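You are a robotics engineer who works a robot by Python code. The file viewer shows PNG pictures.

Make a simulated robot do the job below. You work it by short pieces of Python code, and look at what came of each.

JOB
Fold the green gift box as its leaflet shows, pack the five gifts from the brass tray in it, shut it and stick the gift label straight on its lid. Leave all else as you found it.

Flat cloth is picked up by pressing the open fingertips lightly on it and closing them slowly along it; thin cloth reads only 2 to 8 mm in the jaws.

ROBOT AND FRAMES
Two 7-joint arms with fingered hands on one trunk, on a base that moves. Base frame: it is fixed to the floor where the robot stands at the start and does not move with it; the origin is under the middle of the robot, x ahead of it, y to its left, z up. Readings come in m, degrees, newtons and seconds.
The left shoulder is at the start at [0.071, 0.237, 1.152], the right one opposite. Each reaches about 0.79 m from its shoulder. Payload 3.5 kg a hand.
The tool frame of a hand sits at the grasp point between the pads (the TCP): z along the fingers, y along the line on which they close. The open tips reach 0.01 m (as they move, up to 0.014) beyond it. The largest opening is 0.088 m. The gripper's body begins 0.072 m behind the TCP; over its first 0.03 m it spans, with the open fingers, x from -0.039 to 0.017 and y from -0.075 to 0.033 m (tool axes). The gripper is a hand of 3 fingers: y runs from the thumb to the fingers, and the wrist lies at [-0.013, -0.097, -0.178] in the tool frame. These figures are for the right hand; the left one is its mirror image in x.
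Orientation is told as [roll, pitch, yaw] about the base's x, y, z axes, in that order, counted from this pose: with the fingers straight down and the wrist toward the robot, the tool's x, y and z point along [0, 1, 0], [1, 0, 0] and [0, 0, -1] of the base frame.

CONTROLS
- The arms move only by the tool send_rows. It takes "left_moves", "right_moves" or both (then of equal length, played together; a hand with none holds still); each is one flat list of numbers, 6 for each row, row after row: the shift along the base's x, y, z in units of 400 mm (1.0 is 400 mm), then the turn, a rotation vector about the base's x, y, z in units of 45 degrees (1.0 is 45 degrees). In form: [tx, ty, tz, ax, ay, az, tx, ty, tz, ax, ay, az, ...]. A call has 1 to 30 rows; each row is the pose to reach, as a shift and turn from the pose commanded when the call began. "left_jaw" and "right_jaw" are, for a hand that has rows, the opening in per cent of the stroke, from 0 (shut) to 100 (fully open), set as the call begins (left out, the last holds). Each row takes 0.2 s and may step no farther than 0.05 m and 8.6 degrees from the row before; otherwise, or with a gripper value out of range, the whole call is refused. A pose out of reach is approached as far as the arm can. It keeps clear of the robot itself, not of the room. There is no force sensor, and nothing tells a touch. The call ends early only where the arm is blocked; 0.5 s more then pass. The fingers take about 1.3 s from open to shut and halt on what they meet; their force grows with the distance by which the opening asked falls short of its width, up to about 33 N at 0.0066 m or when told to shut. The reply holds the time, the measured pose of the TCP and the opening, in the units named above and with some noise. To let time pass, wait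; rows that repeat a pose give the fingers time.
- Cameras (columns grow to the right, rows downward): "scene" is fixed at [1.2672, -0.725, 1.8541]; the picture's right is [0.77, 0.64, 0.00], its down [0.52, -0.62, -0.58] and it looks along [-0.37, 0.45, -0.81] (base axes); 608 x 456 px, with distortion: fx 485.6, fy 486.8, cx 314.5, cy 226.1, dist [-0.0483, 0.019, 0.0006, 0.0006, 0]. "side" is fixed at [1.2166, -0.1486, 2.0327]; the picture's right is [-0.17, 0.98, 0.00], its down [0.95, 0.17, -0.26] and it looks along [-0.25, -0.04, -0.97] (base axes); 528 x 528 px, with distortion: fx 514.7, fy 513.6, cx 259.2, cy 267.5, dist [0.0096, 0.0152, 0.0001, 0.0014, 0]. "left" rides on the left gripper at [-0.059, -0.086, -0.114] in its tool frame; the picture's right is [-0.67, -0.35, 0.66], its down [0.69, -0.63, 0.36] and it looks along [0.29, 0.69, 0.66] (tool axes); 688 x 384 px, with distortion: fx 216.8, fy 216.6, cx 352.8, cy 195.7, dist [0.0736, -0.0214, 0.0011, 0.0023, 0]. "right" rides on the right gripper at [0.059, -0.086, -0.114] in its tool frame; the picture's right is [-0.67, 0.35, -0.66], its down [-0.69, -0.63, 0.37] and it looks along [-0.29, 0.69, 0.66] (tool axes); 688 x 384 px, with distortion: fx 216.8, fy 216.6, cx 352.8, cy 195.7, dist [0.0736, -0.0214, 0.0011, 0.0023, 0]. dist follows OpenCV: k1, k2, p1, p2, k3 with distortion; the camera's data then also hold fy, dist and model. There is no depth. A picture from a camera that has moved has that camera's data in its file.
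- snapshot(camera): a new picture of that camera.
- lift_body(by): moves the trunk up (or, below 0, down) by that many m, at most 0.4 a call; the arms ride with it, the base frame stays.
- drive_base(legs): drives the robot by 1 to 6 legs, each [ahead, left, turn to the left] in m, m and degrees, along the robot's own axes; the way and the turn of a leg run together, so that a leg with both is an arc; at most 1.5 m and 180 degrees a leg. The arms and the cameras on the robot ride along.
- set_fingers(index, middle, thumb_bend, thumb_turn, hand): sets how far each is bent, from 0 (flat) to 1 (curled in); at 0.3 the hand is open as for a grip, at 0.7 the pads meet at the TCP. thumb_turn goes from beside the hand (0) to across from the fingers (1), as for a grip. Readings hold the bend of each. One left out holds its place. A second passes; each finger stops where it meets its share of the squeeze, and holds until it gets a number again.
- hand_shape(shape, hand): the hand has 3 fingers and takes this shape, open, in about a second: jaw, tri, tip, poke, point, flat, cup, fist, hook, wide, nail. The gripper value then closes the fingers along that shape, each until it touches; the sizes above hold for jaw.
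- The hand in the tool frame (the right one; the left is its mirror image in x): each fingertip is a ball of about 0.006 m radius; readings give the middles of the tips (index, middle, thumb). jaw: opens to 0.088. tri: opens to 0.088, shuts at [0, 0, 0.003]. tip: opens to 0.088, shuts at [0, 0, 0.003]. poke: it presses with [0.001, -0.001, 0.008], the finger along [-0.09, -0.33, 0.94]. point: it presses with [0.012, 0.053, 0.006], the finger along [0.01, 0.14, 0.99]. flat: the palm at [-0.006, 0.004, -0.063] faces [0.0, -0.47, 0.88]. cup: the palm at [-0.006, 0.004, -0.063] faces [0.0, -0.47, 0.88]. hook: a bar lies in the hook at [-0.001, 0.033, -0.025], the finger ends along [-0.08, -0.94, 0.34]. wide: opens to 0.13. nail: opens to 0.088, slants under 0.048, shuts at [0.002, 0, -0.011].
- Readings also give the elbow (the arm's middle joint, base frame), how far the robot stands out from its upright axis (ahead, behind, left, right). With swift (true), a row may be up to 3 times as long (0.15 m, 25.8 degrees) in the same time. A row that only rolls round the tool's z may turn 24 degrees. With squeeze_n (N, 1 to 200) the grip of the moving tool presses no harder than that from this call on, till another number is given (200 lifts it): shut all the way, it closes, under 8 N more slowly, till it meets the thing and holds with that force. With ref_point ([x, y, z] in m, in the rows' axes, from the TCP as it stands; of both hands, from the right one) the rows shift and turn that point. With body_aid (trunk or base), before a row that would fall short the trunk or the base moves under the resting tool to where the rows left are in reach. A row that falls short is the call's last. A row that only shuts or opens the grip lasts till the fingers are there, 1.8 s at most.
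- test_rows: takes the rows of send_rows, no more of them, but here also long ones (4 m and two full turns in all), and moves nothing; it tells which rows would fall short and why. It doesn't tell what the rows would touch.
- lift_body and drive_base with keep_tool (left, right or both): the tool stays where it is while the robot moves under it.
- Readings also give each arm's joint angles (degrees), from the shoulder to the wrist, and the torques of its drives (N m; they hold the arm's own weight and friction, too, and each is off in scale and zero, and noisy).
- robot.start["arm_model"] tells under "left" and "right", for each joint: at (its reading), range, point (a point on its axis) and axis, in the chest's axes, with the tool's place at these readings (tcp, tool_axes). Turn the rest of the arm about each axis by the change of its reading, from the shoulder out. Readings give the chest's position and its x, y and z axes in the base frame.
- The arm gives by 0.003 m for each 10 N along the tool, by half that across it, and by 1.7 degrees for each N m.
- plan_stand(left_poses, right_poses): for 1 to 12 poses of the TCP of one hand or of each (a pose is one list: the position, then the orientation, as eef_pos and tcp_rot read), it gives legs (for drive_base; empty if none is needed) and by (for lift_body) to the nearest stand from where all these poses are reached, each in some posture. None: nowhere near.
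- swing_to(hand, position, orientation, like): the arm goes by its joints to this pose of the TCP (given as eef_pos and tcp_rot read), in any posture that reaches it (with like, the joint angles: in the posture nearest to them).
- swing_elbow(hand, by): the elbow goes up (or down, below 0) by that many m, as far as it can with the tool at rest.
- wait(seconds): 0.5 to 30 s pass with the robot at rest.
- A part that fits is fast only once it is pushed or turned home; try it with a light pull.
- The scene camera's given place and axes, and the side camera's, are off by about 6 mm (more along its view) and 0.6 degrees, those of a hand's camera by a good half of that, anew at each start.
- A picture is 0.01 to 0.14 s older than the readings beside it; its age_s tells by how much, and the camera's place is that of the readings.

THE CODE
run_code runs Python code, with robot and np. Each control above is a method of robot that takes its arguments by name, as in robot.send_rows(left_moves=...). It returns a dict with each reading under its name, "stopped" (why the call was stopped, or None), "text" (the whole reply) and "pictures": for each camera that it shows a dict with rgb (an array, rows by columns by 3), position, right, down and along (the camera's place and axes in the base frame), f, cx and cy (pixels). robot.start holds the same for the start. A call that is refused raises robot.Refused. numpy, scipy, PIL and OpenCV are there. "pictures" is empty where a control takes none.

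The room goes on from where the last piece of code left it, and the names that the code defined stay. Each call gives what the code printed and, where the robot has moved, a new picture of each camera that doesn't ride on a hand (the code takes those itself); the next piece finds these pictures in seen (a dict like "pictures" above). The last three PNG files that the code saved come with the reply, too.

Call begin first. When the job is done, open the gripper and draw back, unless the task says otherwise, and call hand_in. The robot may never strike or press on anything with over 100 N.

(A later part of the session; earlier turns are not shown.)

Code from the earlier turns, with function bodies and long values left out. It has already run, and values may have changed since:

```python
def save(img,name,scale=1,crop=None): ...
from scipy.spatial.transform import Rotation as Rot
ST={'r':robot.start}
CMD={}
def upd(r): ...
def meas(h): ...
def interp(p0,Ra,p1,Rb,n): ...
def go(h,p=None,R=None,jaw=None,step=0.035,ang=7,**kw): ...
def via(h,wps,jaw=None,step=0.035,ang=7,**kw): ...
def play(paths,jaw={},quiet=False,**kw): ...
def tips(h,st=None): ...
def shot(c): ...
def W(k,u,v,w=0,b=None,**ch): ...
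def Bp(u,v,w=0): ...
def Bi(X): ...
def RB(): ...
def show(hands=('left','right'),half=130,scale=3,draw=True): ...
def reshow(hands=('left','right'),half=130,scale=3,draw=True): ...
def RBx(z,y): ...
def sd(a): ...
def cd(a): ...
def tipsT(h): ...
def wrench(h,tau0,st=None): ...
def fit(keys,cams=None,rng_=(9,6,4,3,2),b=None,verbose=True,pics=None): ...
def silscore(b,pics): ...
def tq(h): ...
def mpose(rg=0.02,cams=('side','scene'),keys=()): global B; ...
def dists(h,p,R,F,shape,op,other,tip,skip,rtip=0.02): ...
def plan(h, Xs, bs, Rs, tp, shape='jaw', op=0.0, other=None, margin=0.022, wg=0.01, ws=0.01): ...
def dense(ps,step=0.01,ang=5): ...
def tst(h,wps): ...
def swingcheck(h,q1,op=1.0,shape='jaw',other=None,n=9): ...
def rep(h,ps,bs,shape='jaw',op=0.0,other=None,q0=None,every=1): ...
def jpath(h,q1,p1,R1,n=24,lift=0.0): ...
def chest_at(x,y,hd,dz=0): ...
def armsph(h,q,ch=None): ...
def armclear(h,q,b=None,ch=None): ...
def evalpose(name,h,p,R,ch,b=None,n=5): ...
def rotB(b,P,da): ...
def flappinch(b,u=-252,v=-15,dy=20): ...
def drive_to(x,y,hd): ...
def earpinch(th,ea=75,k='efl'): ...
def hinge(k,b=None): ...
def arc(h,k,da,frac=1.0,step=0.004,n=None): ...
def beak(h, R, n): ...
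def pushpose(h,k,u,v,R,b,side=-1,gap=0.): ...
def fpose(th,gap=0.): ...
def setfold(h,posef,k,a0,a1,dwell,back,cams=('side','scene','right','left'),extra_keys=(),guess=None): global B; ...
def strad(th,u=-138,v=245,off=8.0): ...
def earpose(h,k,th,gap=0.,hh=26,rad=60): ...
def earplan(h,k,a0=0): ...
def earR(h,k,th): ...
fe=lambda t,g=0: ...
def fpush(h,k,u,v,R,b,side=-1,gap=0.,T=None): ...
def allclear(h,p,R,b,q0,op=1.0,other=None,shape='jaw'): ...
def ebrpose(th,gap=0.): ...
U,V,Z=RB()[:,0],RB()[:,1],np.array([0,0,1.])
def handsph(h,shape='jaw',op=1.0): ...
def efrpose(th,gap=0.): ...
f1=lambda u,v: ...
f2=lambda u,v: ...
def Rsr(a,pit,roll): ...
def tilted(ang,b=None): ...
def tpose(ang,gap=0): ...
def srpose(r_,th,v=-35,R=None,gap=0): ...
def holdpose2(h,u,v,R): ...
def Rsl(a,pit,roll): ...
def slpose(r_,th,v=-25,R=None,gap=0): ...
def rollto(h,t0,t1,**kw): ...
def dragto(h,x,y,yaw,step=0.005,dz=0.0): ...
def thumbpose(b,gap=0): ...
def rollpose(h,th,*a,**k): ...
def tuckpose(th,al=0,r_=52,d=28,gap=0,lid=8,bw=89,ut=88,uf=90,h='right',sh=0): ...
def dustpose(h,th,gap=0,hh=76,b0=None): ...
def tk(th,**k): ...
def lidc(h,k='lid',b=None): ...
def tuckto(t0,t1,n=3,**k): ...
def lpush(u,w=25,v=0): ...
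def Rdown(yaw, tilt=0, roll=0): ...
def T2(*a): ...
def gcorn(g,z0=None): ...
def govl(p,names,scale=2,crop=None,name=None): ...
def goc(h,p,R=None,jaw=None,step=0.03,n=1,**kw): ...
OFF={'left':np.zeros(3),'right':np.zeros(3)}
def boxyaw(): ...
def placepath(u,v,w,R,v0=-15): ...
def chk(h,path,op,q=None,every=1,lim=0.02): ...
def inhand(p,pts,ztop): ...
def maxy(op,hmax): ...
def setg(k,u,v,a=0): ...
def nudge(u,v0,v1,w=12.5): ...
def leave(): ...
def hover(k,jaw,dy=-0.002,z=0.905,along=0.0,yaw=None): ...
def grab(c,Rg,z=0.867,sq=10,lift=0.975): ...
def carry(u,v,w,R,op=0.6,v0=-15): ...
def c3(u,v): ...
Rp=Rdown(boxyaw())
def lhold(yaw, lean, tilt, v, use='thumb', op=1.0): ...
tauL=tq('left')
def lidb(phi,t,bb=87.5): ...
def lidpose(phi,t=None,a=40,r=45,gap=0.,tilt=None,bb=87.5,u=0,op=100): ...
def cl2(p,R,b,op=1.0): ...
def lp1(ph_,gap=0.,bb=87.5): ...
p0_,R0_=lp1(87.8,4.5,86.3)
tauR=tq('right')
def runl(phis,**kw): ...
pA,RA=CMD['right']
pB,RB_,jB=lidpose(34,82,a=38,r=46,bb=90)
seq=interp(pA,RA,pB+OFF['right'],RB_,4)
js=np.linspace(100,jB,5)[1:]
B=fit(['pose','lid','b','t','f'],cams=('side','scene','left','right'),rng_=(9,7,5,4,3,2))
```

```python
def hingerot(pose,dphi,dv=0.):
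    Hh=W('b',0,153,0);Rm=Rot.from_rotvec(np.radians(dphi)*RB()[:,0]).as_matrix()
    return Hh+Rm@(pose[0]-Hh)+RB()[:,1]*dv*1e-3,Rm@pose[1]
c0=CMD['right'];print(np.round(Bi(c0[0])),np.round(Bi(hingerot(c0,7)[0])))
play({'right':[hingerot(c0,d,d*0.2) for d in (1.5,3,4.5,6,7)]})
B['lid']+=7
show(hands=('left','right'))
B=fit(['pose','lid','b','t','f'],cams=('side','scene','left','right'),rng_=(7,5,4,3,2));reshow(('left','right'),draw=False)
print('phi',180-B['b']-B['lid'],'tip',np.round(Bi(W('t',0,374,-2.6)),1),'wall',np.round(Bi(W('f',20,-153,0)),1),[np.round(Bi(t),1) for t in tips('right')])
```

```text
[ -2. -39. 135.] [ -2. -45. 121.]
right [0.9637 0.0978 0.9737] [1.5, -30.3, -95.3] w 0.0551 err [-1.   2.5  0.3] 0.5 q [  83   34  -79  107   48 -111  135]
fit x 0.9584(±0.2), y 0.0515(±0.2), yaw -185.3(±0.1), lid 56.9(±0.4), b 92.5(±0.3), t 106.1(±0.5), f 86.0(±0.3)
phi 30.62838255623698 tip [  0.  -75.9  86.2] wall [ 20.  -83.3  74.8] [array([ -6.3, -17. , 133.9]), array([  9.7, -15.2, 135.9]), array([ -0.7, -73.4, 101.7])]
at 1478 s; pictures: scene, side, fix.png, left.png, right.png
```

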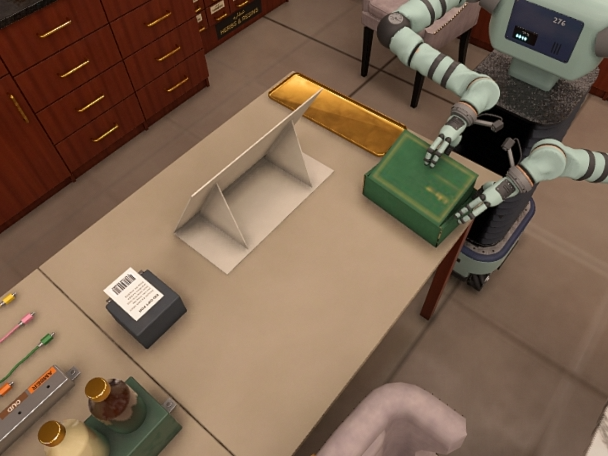

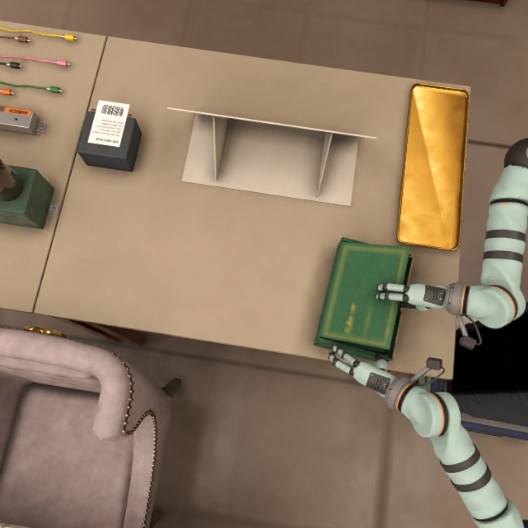

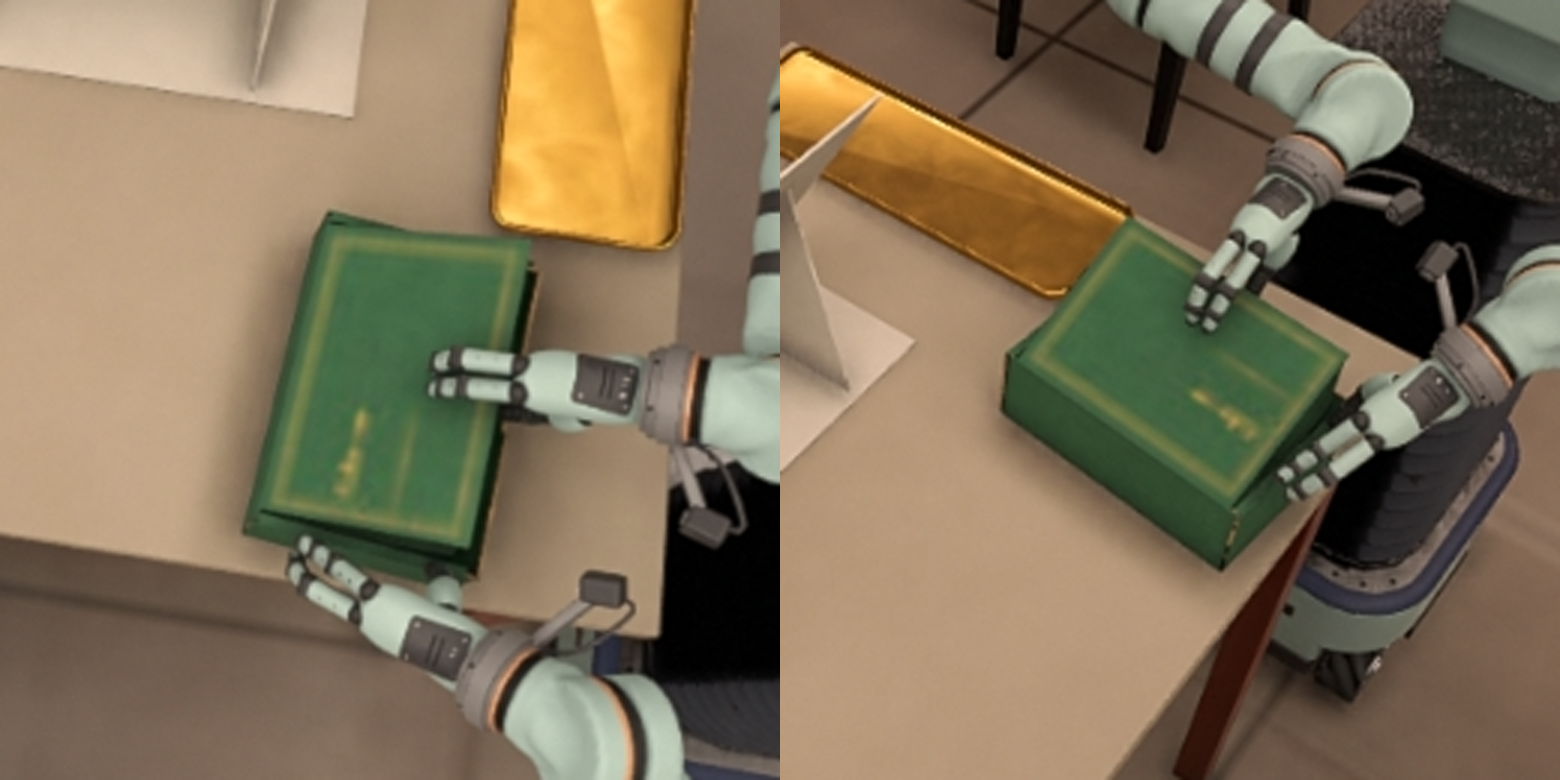

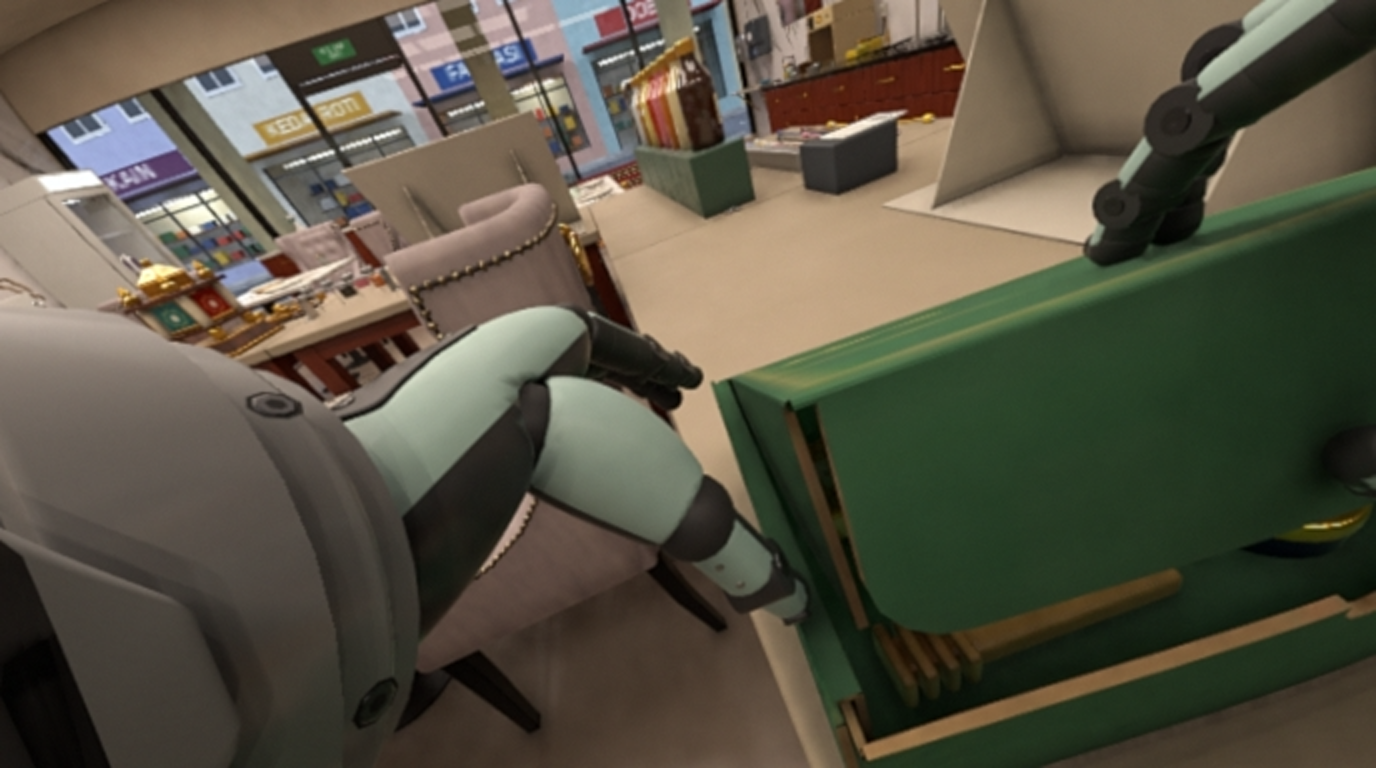

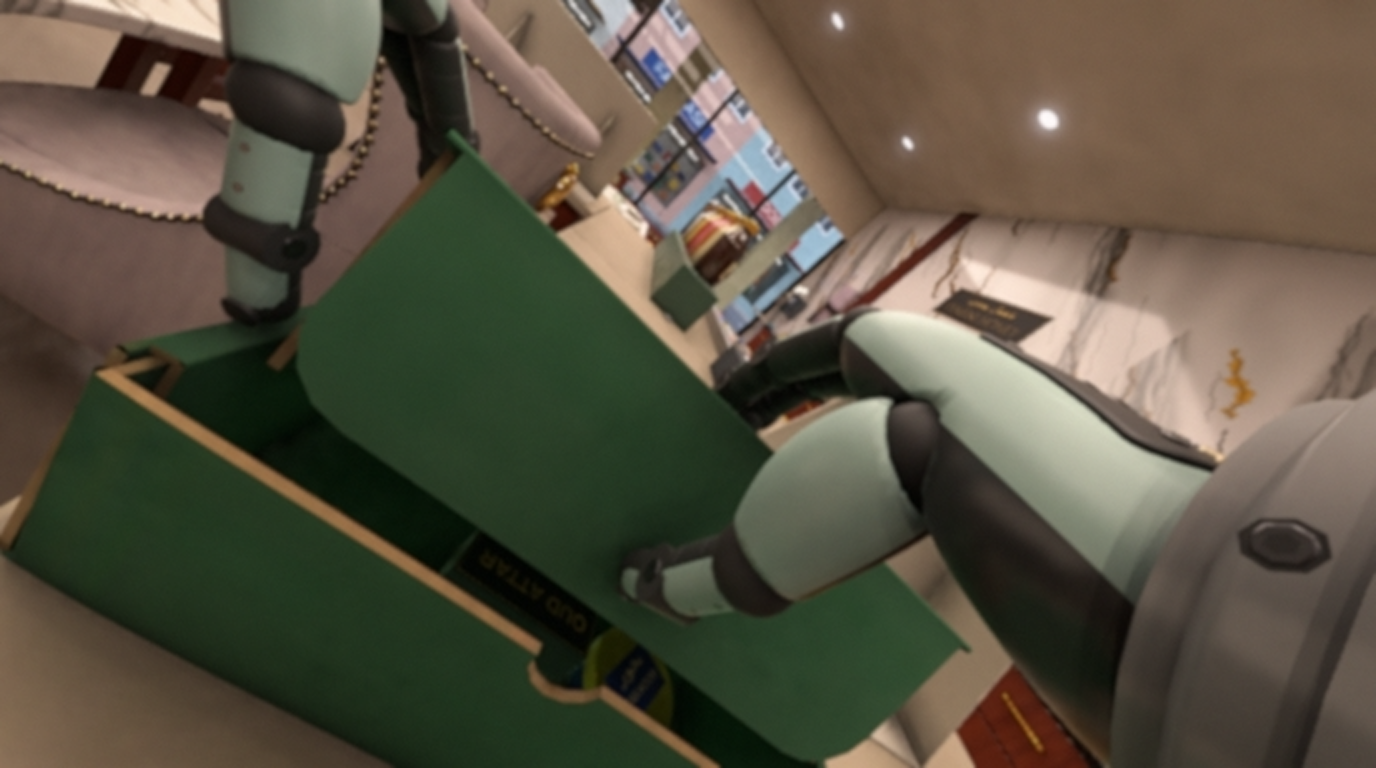

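```python
c0=CMD['right']
play({'right':[hingerot(c0,d,-d*0.35) for d in (2,4,6,7.5)]},quiet=True)
T=tips('right');print([np.round(Bi(t),1) for t in T])
P2=shot('left');P3=shot('right')
c1=CMD['right'];Fc=T[:2].mean(0)+OFF['right'];tl=np.degrees(np.arcsin(c1[1][2,1]));print('tilt',tl)
def about(pose,X,dtilt):
    Rm=Rot.from_rotvec(np.radians(dtilt)*RB()[:,0]).as_matrix();return X+Rm@(pose[0]-X),Rm@pose[1]
seq=[hingerot(about(c1,Fc,-(tl-8)*s),4*s) for s in np.linspace(0,1,9)[1:]]
play({'right':seq},quiet=True)
print([np.round(Bi(t),1) for t in tips('right')])
B['lid']+=11.5;B['t']=95
show(hands=('left','right'))
B=fit(['pose','lid','b','f'],cams=('side','scene','left','right'),rng_=(7,5,4,3,2));reshow(('left','right'),draw=False)
print('phi',180-B['b']-B['lid'])
```

```text
[array([ -6.3, -26.1, 122.5]), array([  8.4, -24.5, 121.6]), array([ -0.7, -77.7,  81.7])]
tilt 37.362777499161226
[array([ -7.3, -26.7, 115.6]), array([  6.9, -25.9, 115.8]), array([ -2.6, -93.6, 102.5])]
fit x 0.9584(±0.2), y 0.0514(±0.2), yaw -185.2(±0.1), lid 70.4(±0.3), b 91.3(±0.2), f 86.5(±0.3)
phi 18.276472755311005
at 1484 s; pictures: scene, side, fix.png, left.png, right.png
```

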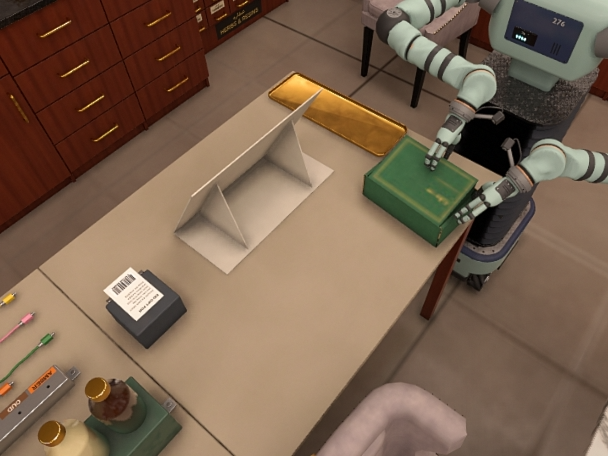

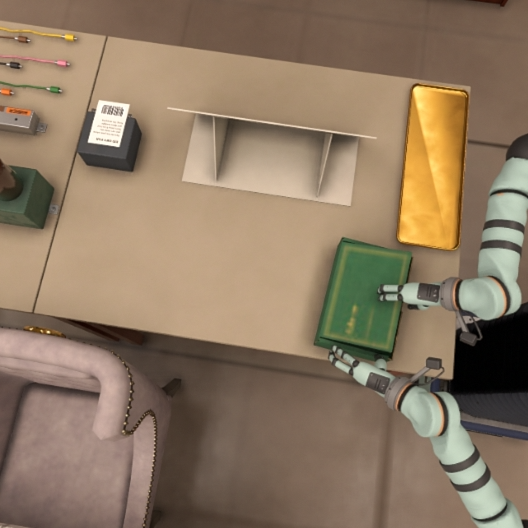

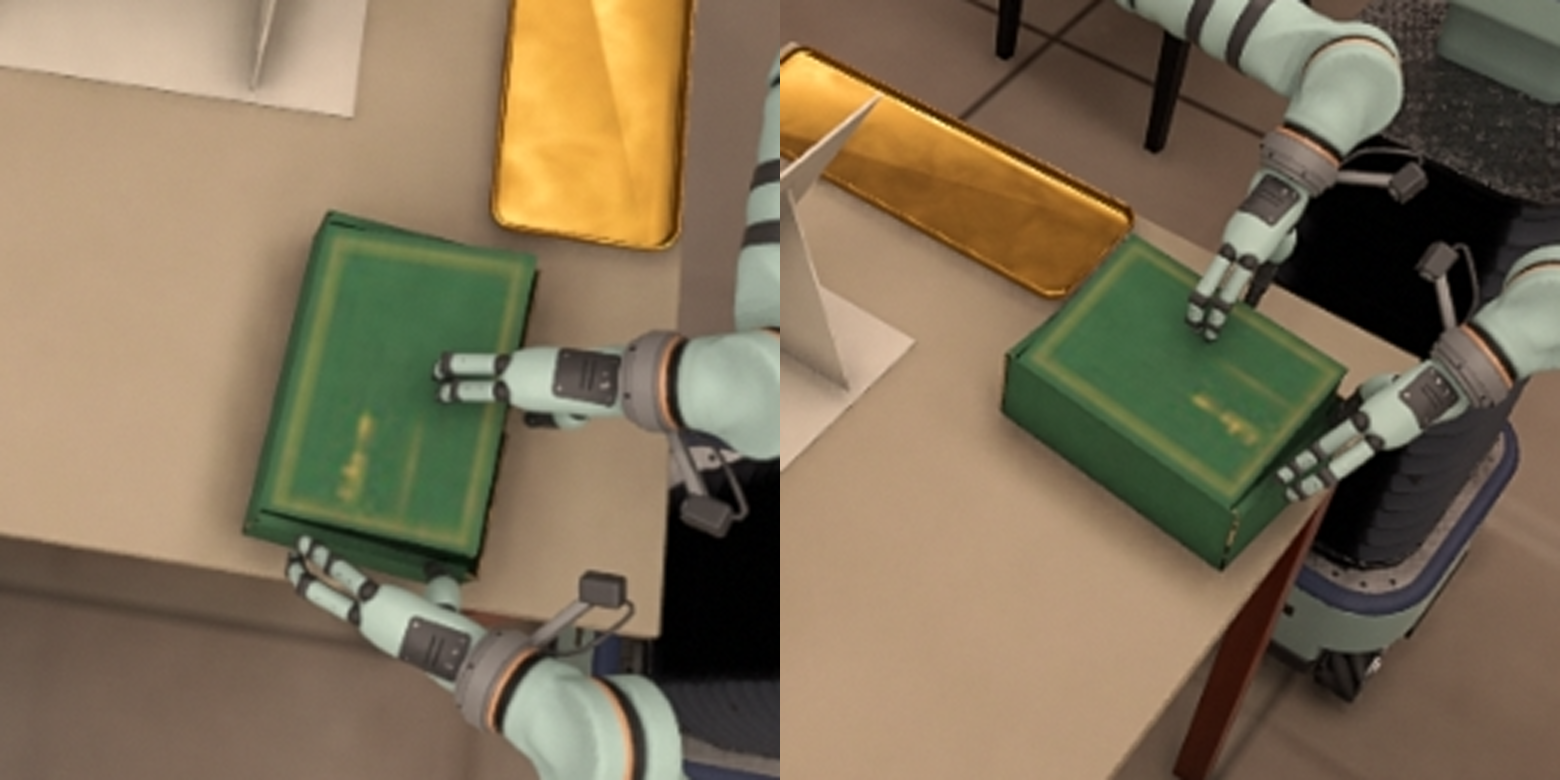

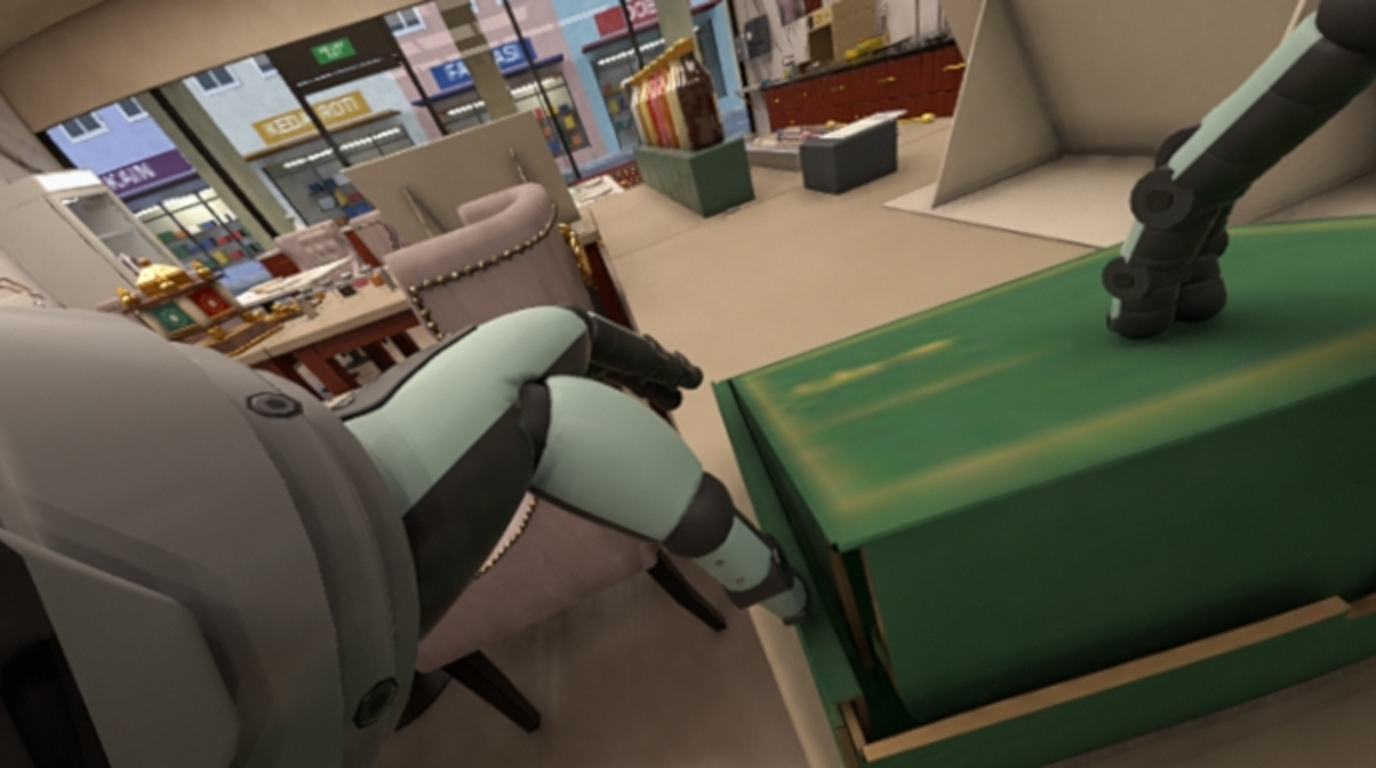

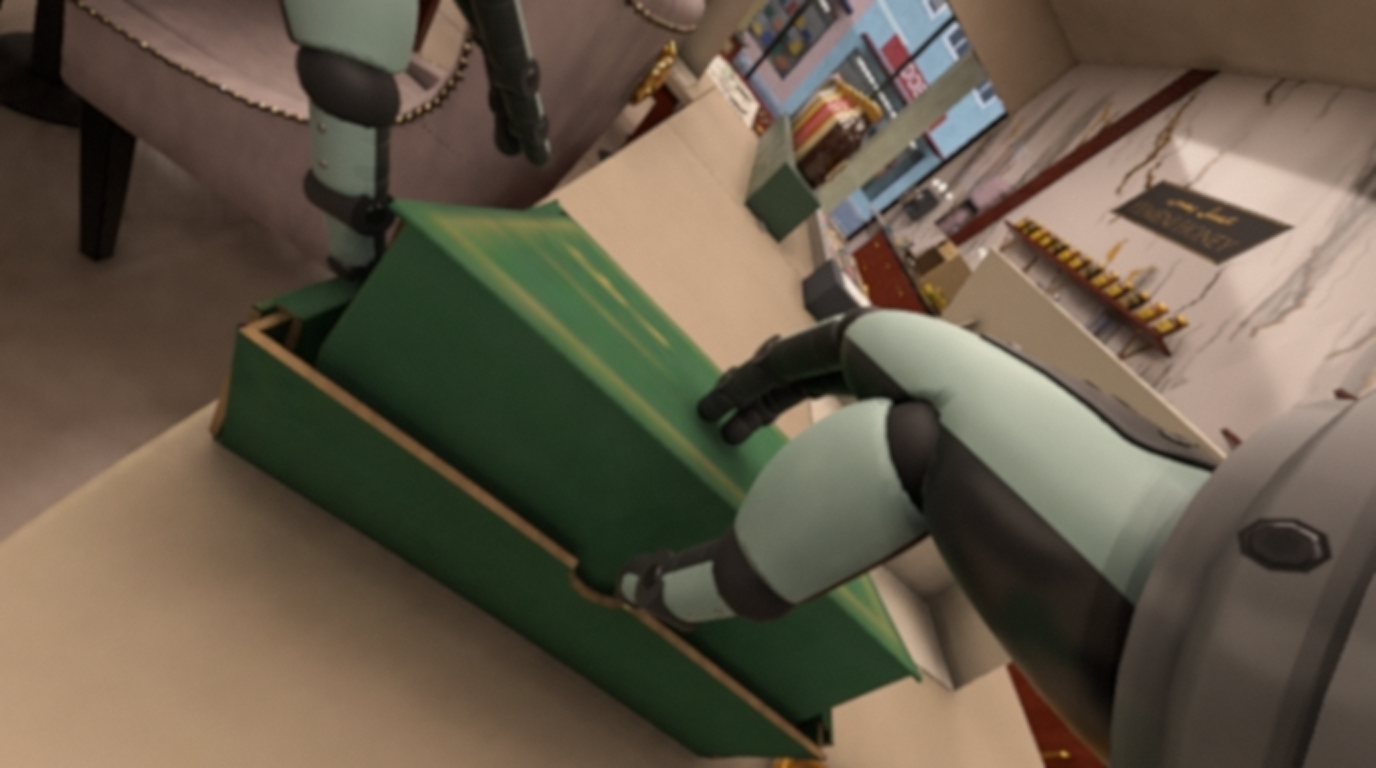

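```python
TF=tipsT('right')[:2].mean(0);print(TF)
def fpose(phi,tilt,s=112,u=0,dn=0.):
    F=W('lid',u,153+s,-8.6+dn,b=lidb(phi,90,90));R=RBx((0,sd(tilt),-cd(tilt)),(0,cd(tilt),sd(tilt)));return F-R@TF+OFF['right'],R
print(np.round(Bi(fpose(18.3,4)[0])),np.round(Bi(CMD['right'][0])))
play({'right':[fpose(f,t) for f,t in ((17,2),(15,-1),(13,-4),(11,-7),(9,-9),(7,-10))]},quiet=True)
tauR=tq('right')
for f in (5,3,1.5,0):
    play({'right':[fpose(f,-10)]*2},quiet=True);print(f,np.round(RB().T@wrench('right',tauR),1),[np.round(Bi(t),1) for t in tips('right')])
B=lidb(0,88,90)
show(hands=('left','right'))
B=fit(['pose','lid','b','f'],cams=('side','scene','left','right'),rng_=(7,5,4,3,2));reshow(('left','right'),draw=False)
print('phi',180-B['b']-B['lid'])
```

```text
[-0.0022  0.0345  0.0034]
[ -4. -58. 120.] [ -2. -60. 112.]
Traceback (most recent call last):
  File "code209", line 5, in <module>
    play({'right':[fpose(f,t) for f,t in ((17,2),(15,-1),(13,-4),(11,-7),(9,-9),(7,-10))]},quiet=True)
    ~~~~^^^^^^^^^^^^^^^^^^^^^^^^^^^^^^^^^^^^^^^^^^^^^^^^^^^^^^^^^^^^^^^^^^^^^^^^^^^^^^^^^^^^^^^^^^^^^^
  File "code9", line 16, in play
    r=upd(robot.send_rows(**a,**kw))
          ~~~~~~~~~~~~~~~^^^^^^^^^^
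Refused: row 1 steps farther than a row can; nothing moved
at 1484 s; pictures: scene, side
```

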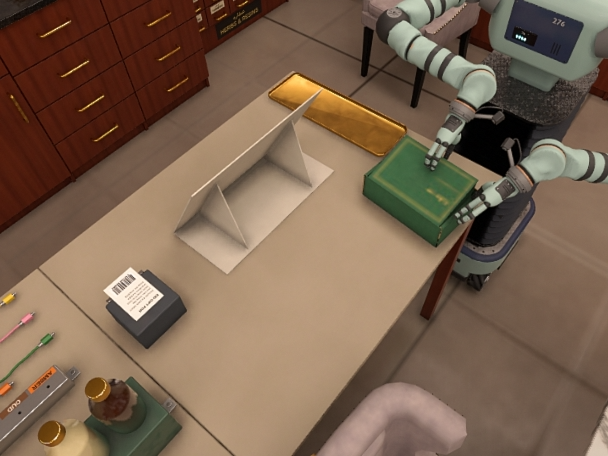

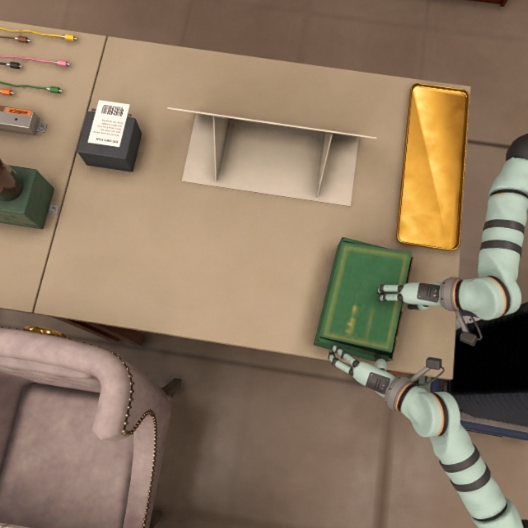

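```python
play({'right':[fpose(f,t,s=110) for f,t in ((16.5,8),(15.5,5),(14.5,2),(13,-1),(11.5,-4),(10,-7),(8.5,-9),(7,-10))]},quiet=True)
tauR=tq('right')
for f in (5,3,1.5,0):
    play({'right':[fpose(f,-10,s=110)]*2},quiet=True);print(f,np.round(RB().T@wrench('right',tauR),1),[np.round(Bi(t),1) for t in tips('right')])
B=lidb(0,88,90)
show(hands=('left','right'))
B=fit(['pose','lid','b','f'],cams=('side','scene','left','right'),rng_=(7,5,4,3,2));reshow(('left','right'),draw=False)
print('phi',180-B['b']-B['lid'])
```

```text
5 [-1.3  1.4 -1.2] [array([ -6.7, -31.4,  93.6]), array([  6.7, -32.4,  94.7]), array([ -1.9, -98.4, 106.6])]
3 [-0.8  1.4 -0.7] [array([ -8.1, -31.6,  89.4]), array([  5.6, -30.8,  89.8]), array([ -3.2, -97.6, 101.8])]
1.5 [-0.4  0.   0.6] [array([ -9.1, -32.1,  85.3]), array([  5.3, -31.4,  85. ]), array([ -4.1, -98.1,  97.7])]
0 [-0.3 -0.5  0.8] [array([ -9.9, -33.3,  84.5]), array([  3.3, -33.5,  84.5]), array([ -4.9, -99.3,  97. ])]
fit x 0.9588(±0.1), y 0.0512(±0.3), yaw -185.3(±0.1), lid 84.4(±0.3), b 93.4(±0.3), f 86.4(±0.3)
phi 2.2642914273460377
at 1490 s; pictures: scene, side, fix.png, left.png, right.png
```

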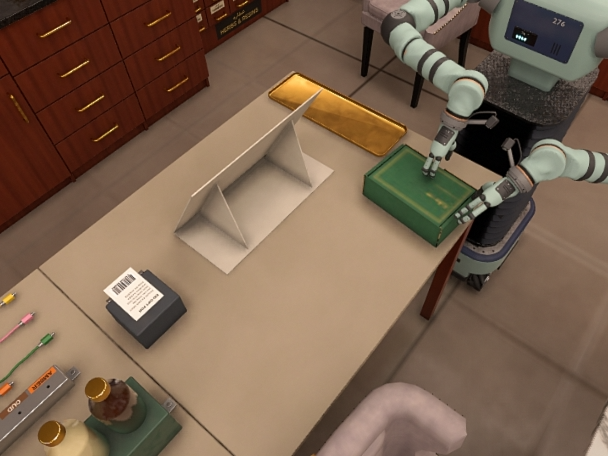

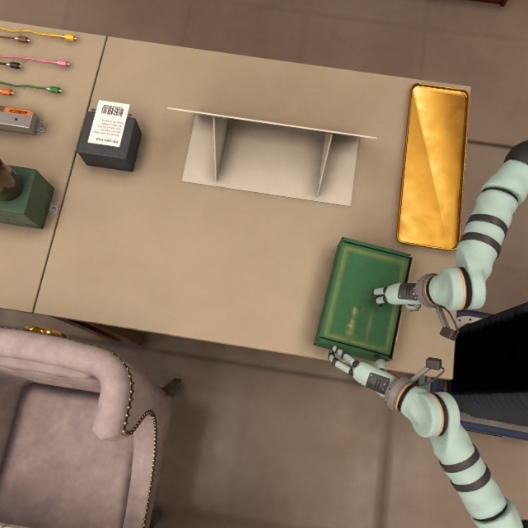

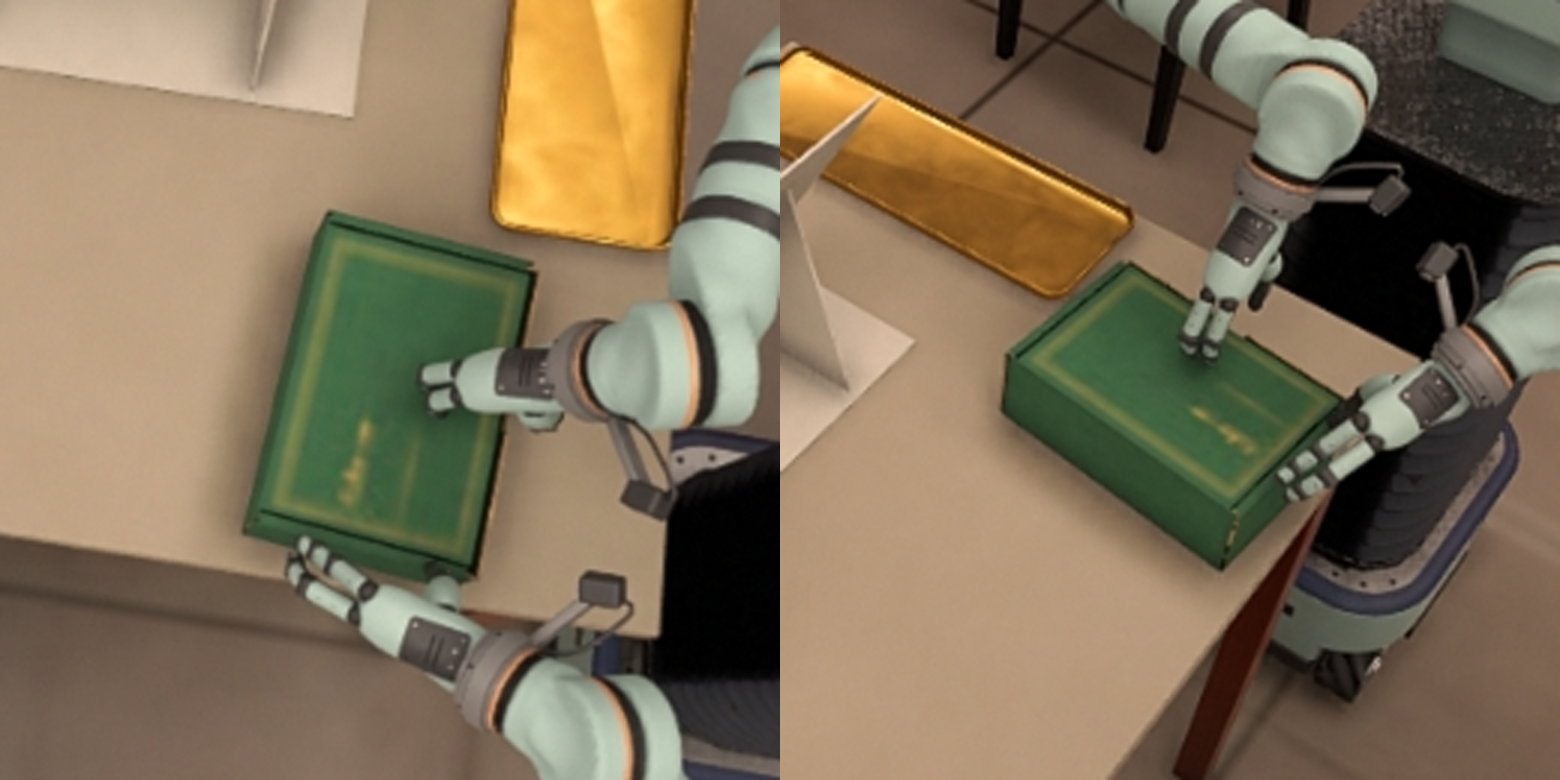

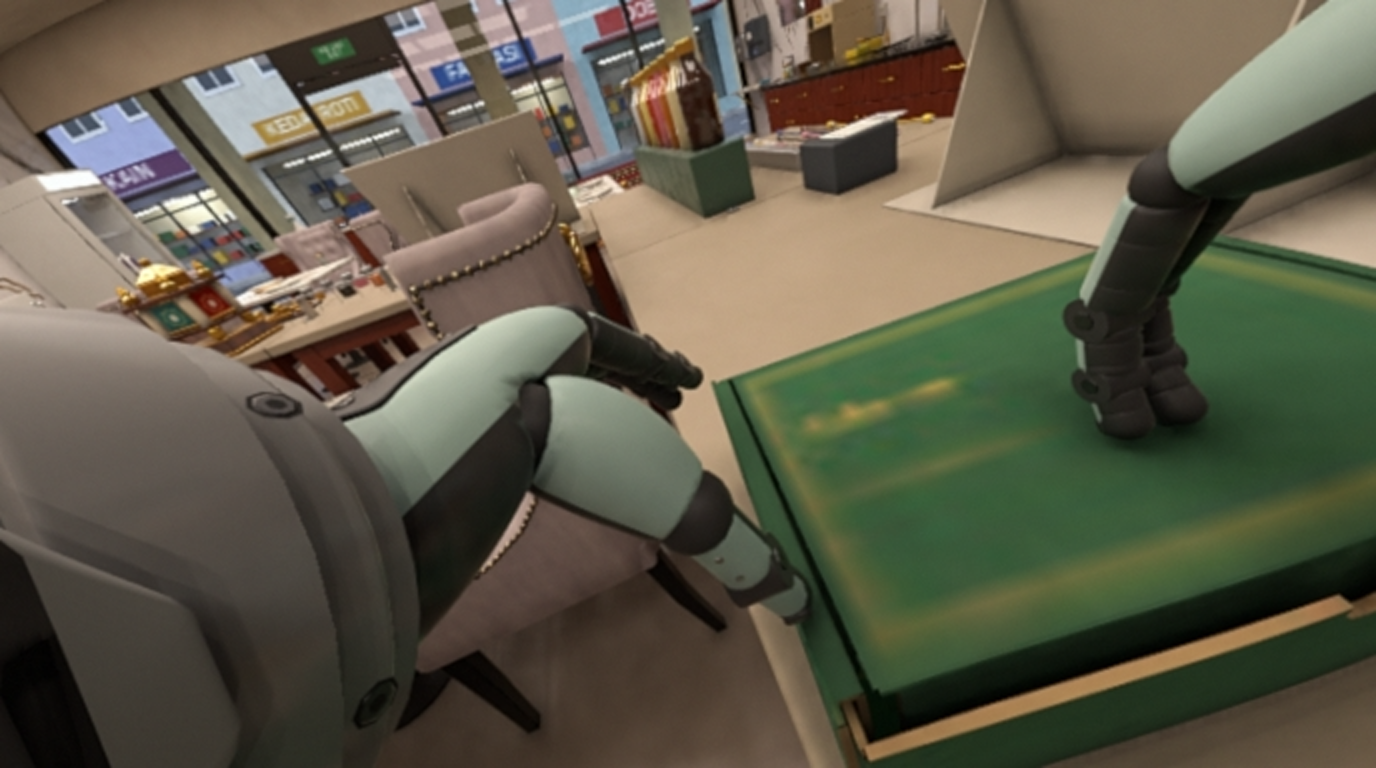

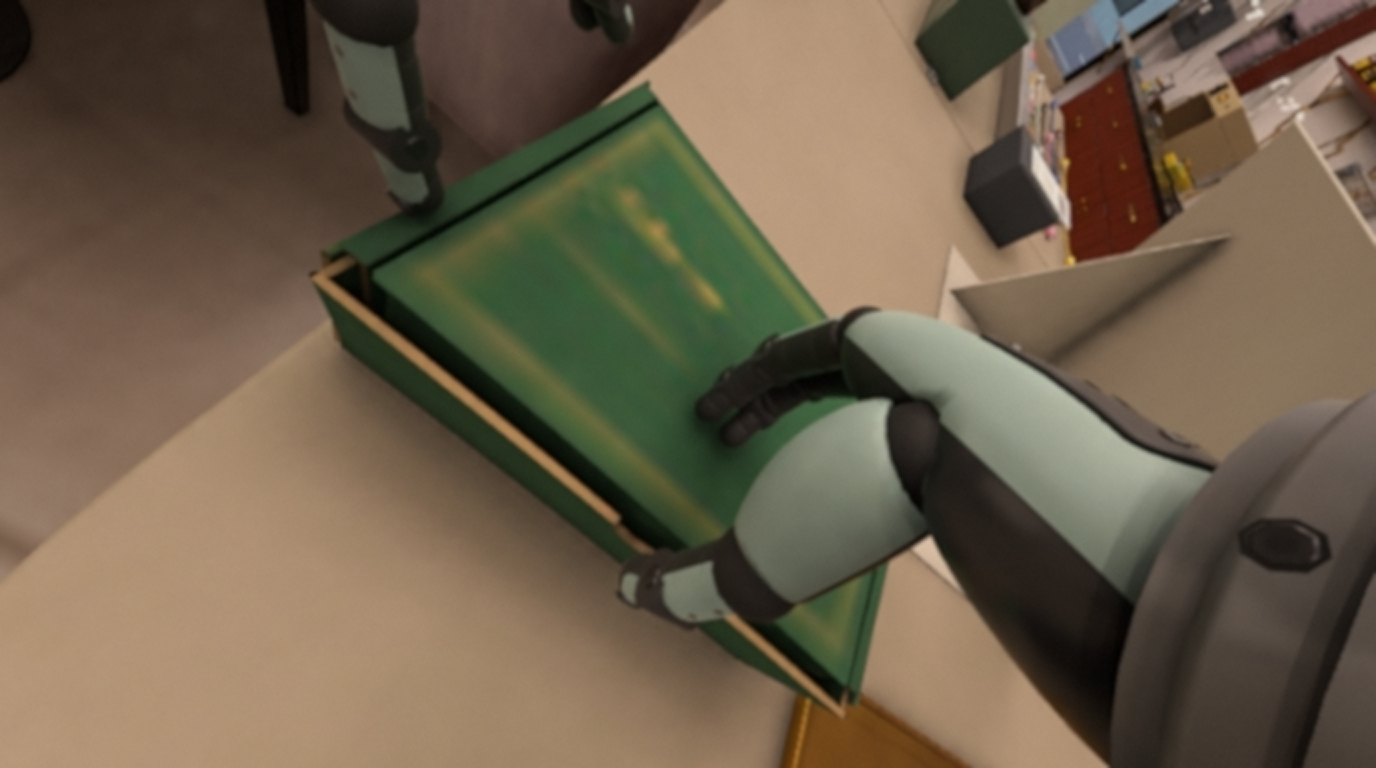

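```python
tauR=np.mean([tq('right')],0);c0=CMD['right']
def wavg(h,t0,n=3):
    o=[]
    for i in range(n): upd(robot.wait(seconds=0.5));o.append(wrench(h,t0))
    return np.mean(o,0)
for d in (1.5,3,4.5,6):
    play({'right':[(c0[0]-Z*d*1e-3,c0[1])]*2},quiet=True);f_=RB().T@wavg('right',tauR);print(d,np.round(f_,1),[np.round(Bi(t),1) for t in tips('right')][:2])
    if f_[2]<-4: break
P2=shot('left');save(P2['rgb'],'a.png',2)
```

```text
1.5 [-0.5  0.8 -0.5] [array([ -8.2, -34.2,  82.9]), array([  5.7, -33.8,  83.9])]
3 [-0.3  1.1 -0.3] [array([ -8.6, -32.6,  81.2]), array([  7.3, -32. ,  81.5])]
4.5 [-0.5  0.9 -0.1] [array([ -7.8, -32.5,  77.9]), array([  6.1, -32.9,  78.4])]
6 [ 0.5  0.2 -2. ] [array([ -7.5, -33.1,  79.1]), array([  6.6, -34. ,  79.8])]
at 1503 s; pictures: scene, side, a.png
```

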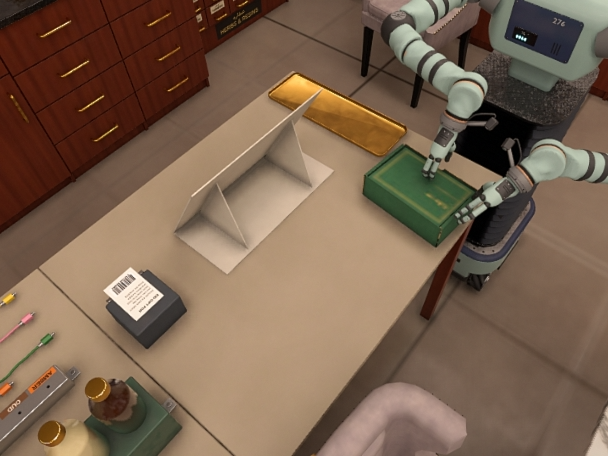

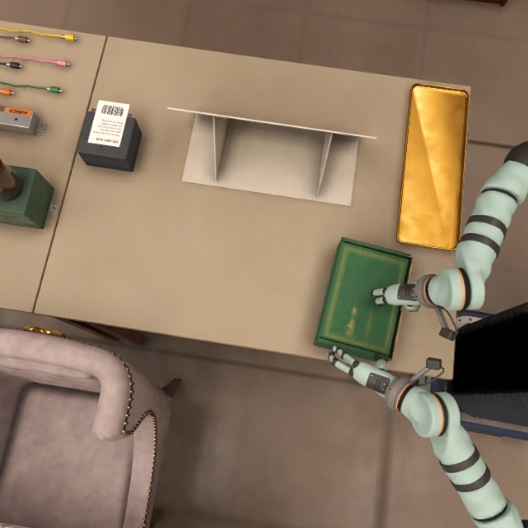

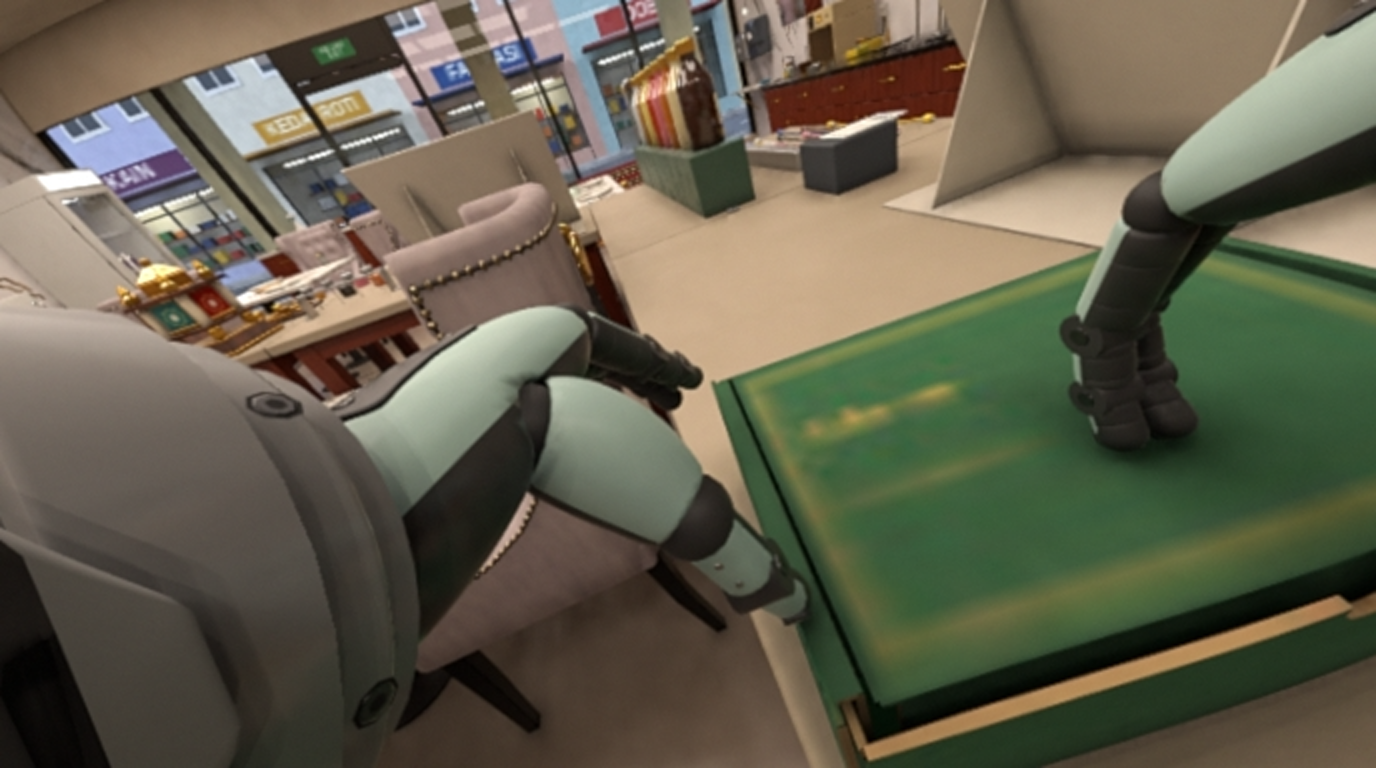

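```python
play({'right':[(c0[0]-Z*0.007,c0[1])]*2},quiet=True);print(RB().T@wavg('right',tauR))
for i in range(3): upd(robot.wait(seconds=30))
Pp=shot('left')
go('right',c0[0]+Z*0.02,step=0.002,quiet=True)
go('right',c0[0]+Z*0.05,step=0.01,quiet=True)
upd(robot.wait(seconds=3))
B=lidb(2,88,90)
show(hands=('left','right'))
B=fit(['pose','lid','b','f'],cams=('side','scene','left','right'),rng_=(9,7,5,4,3,2));reshow(('left','right'),draw=False)
print('phi',180-B['b']-B['lid'])
```

```text
[ 0.2522  0.2567 -4.4106]
fit x 0.9573(±0.1), y 0.0509(±0.3), yaw -185.2(±0.1), lid 84.7(±0.3), b 96.0(±0.2), f 87.0(±0.3)
phi -0.6615353227939806
at 1607 s; pictures: scene, side, fix.png, left.png, right.png
```

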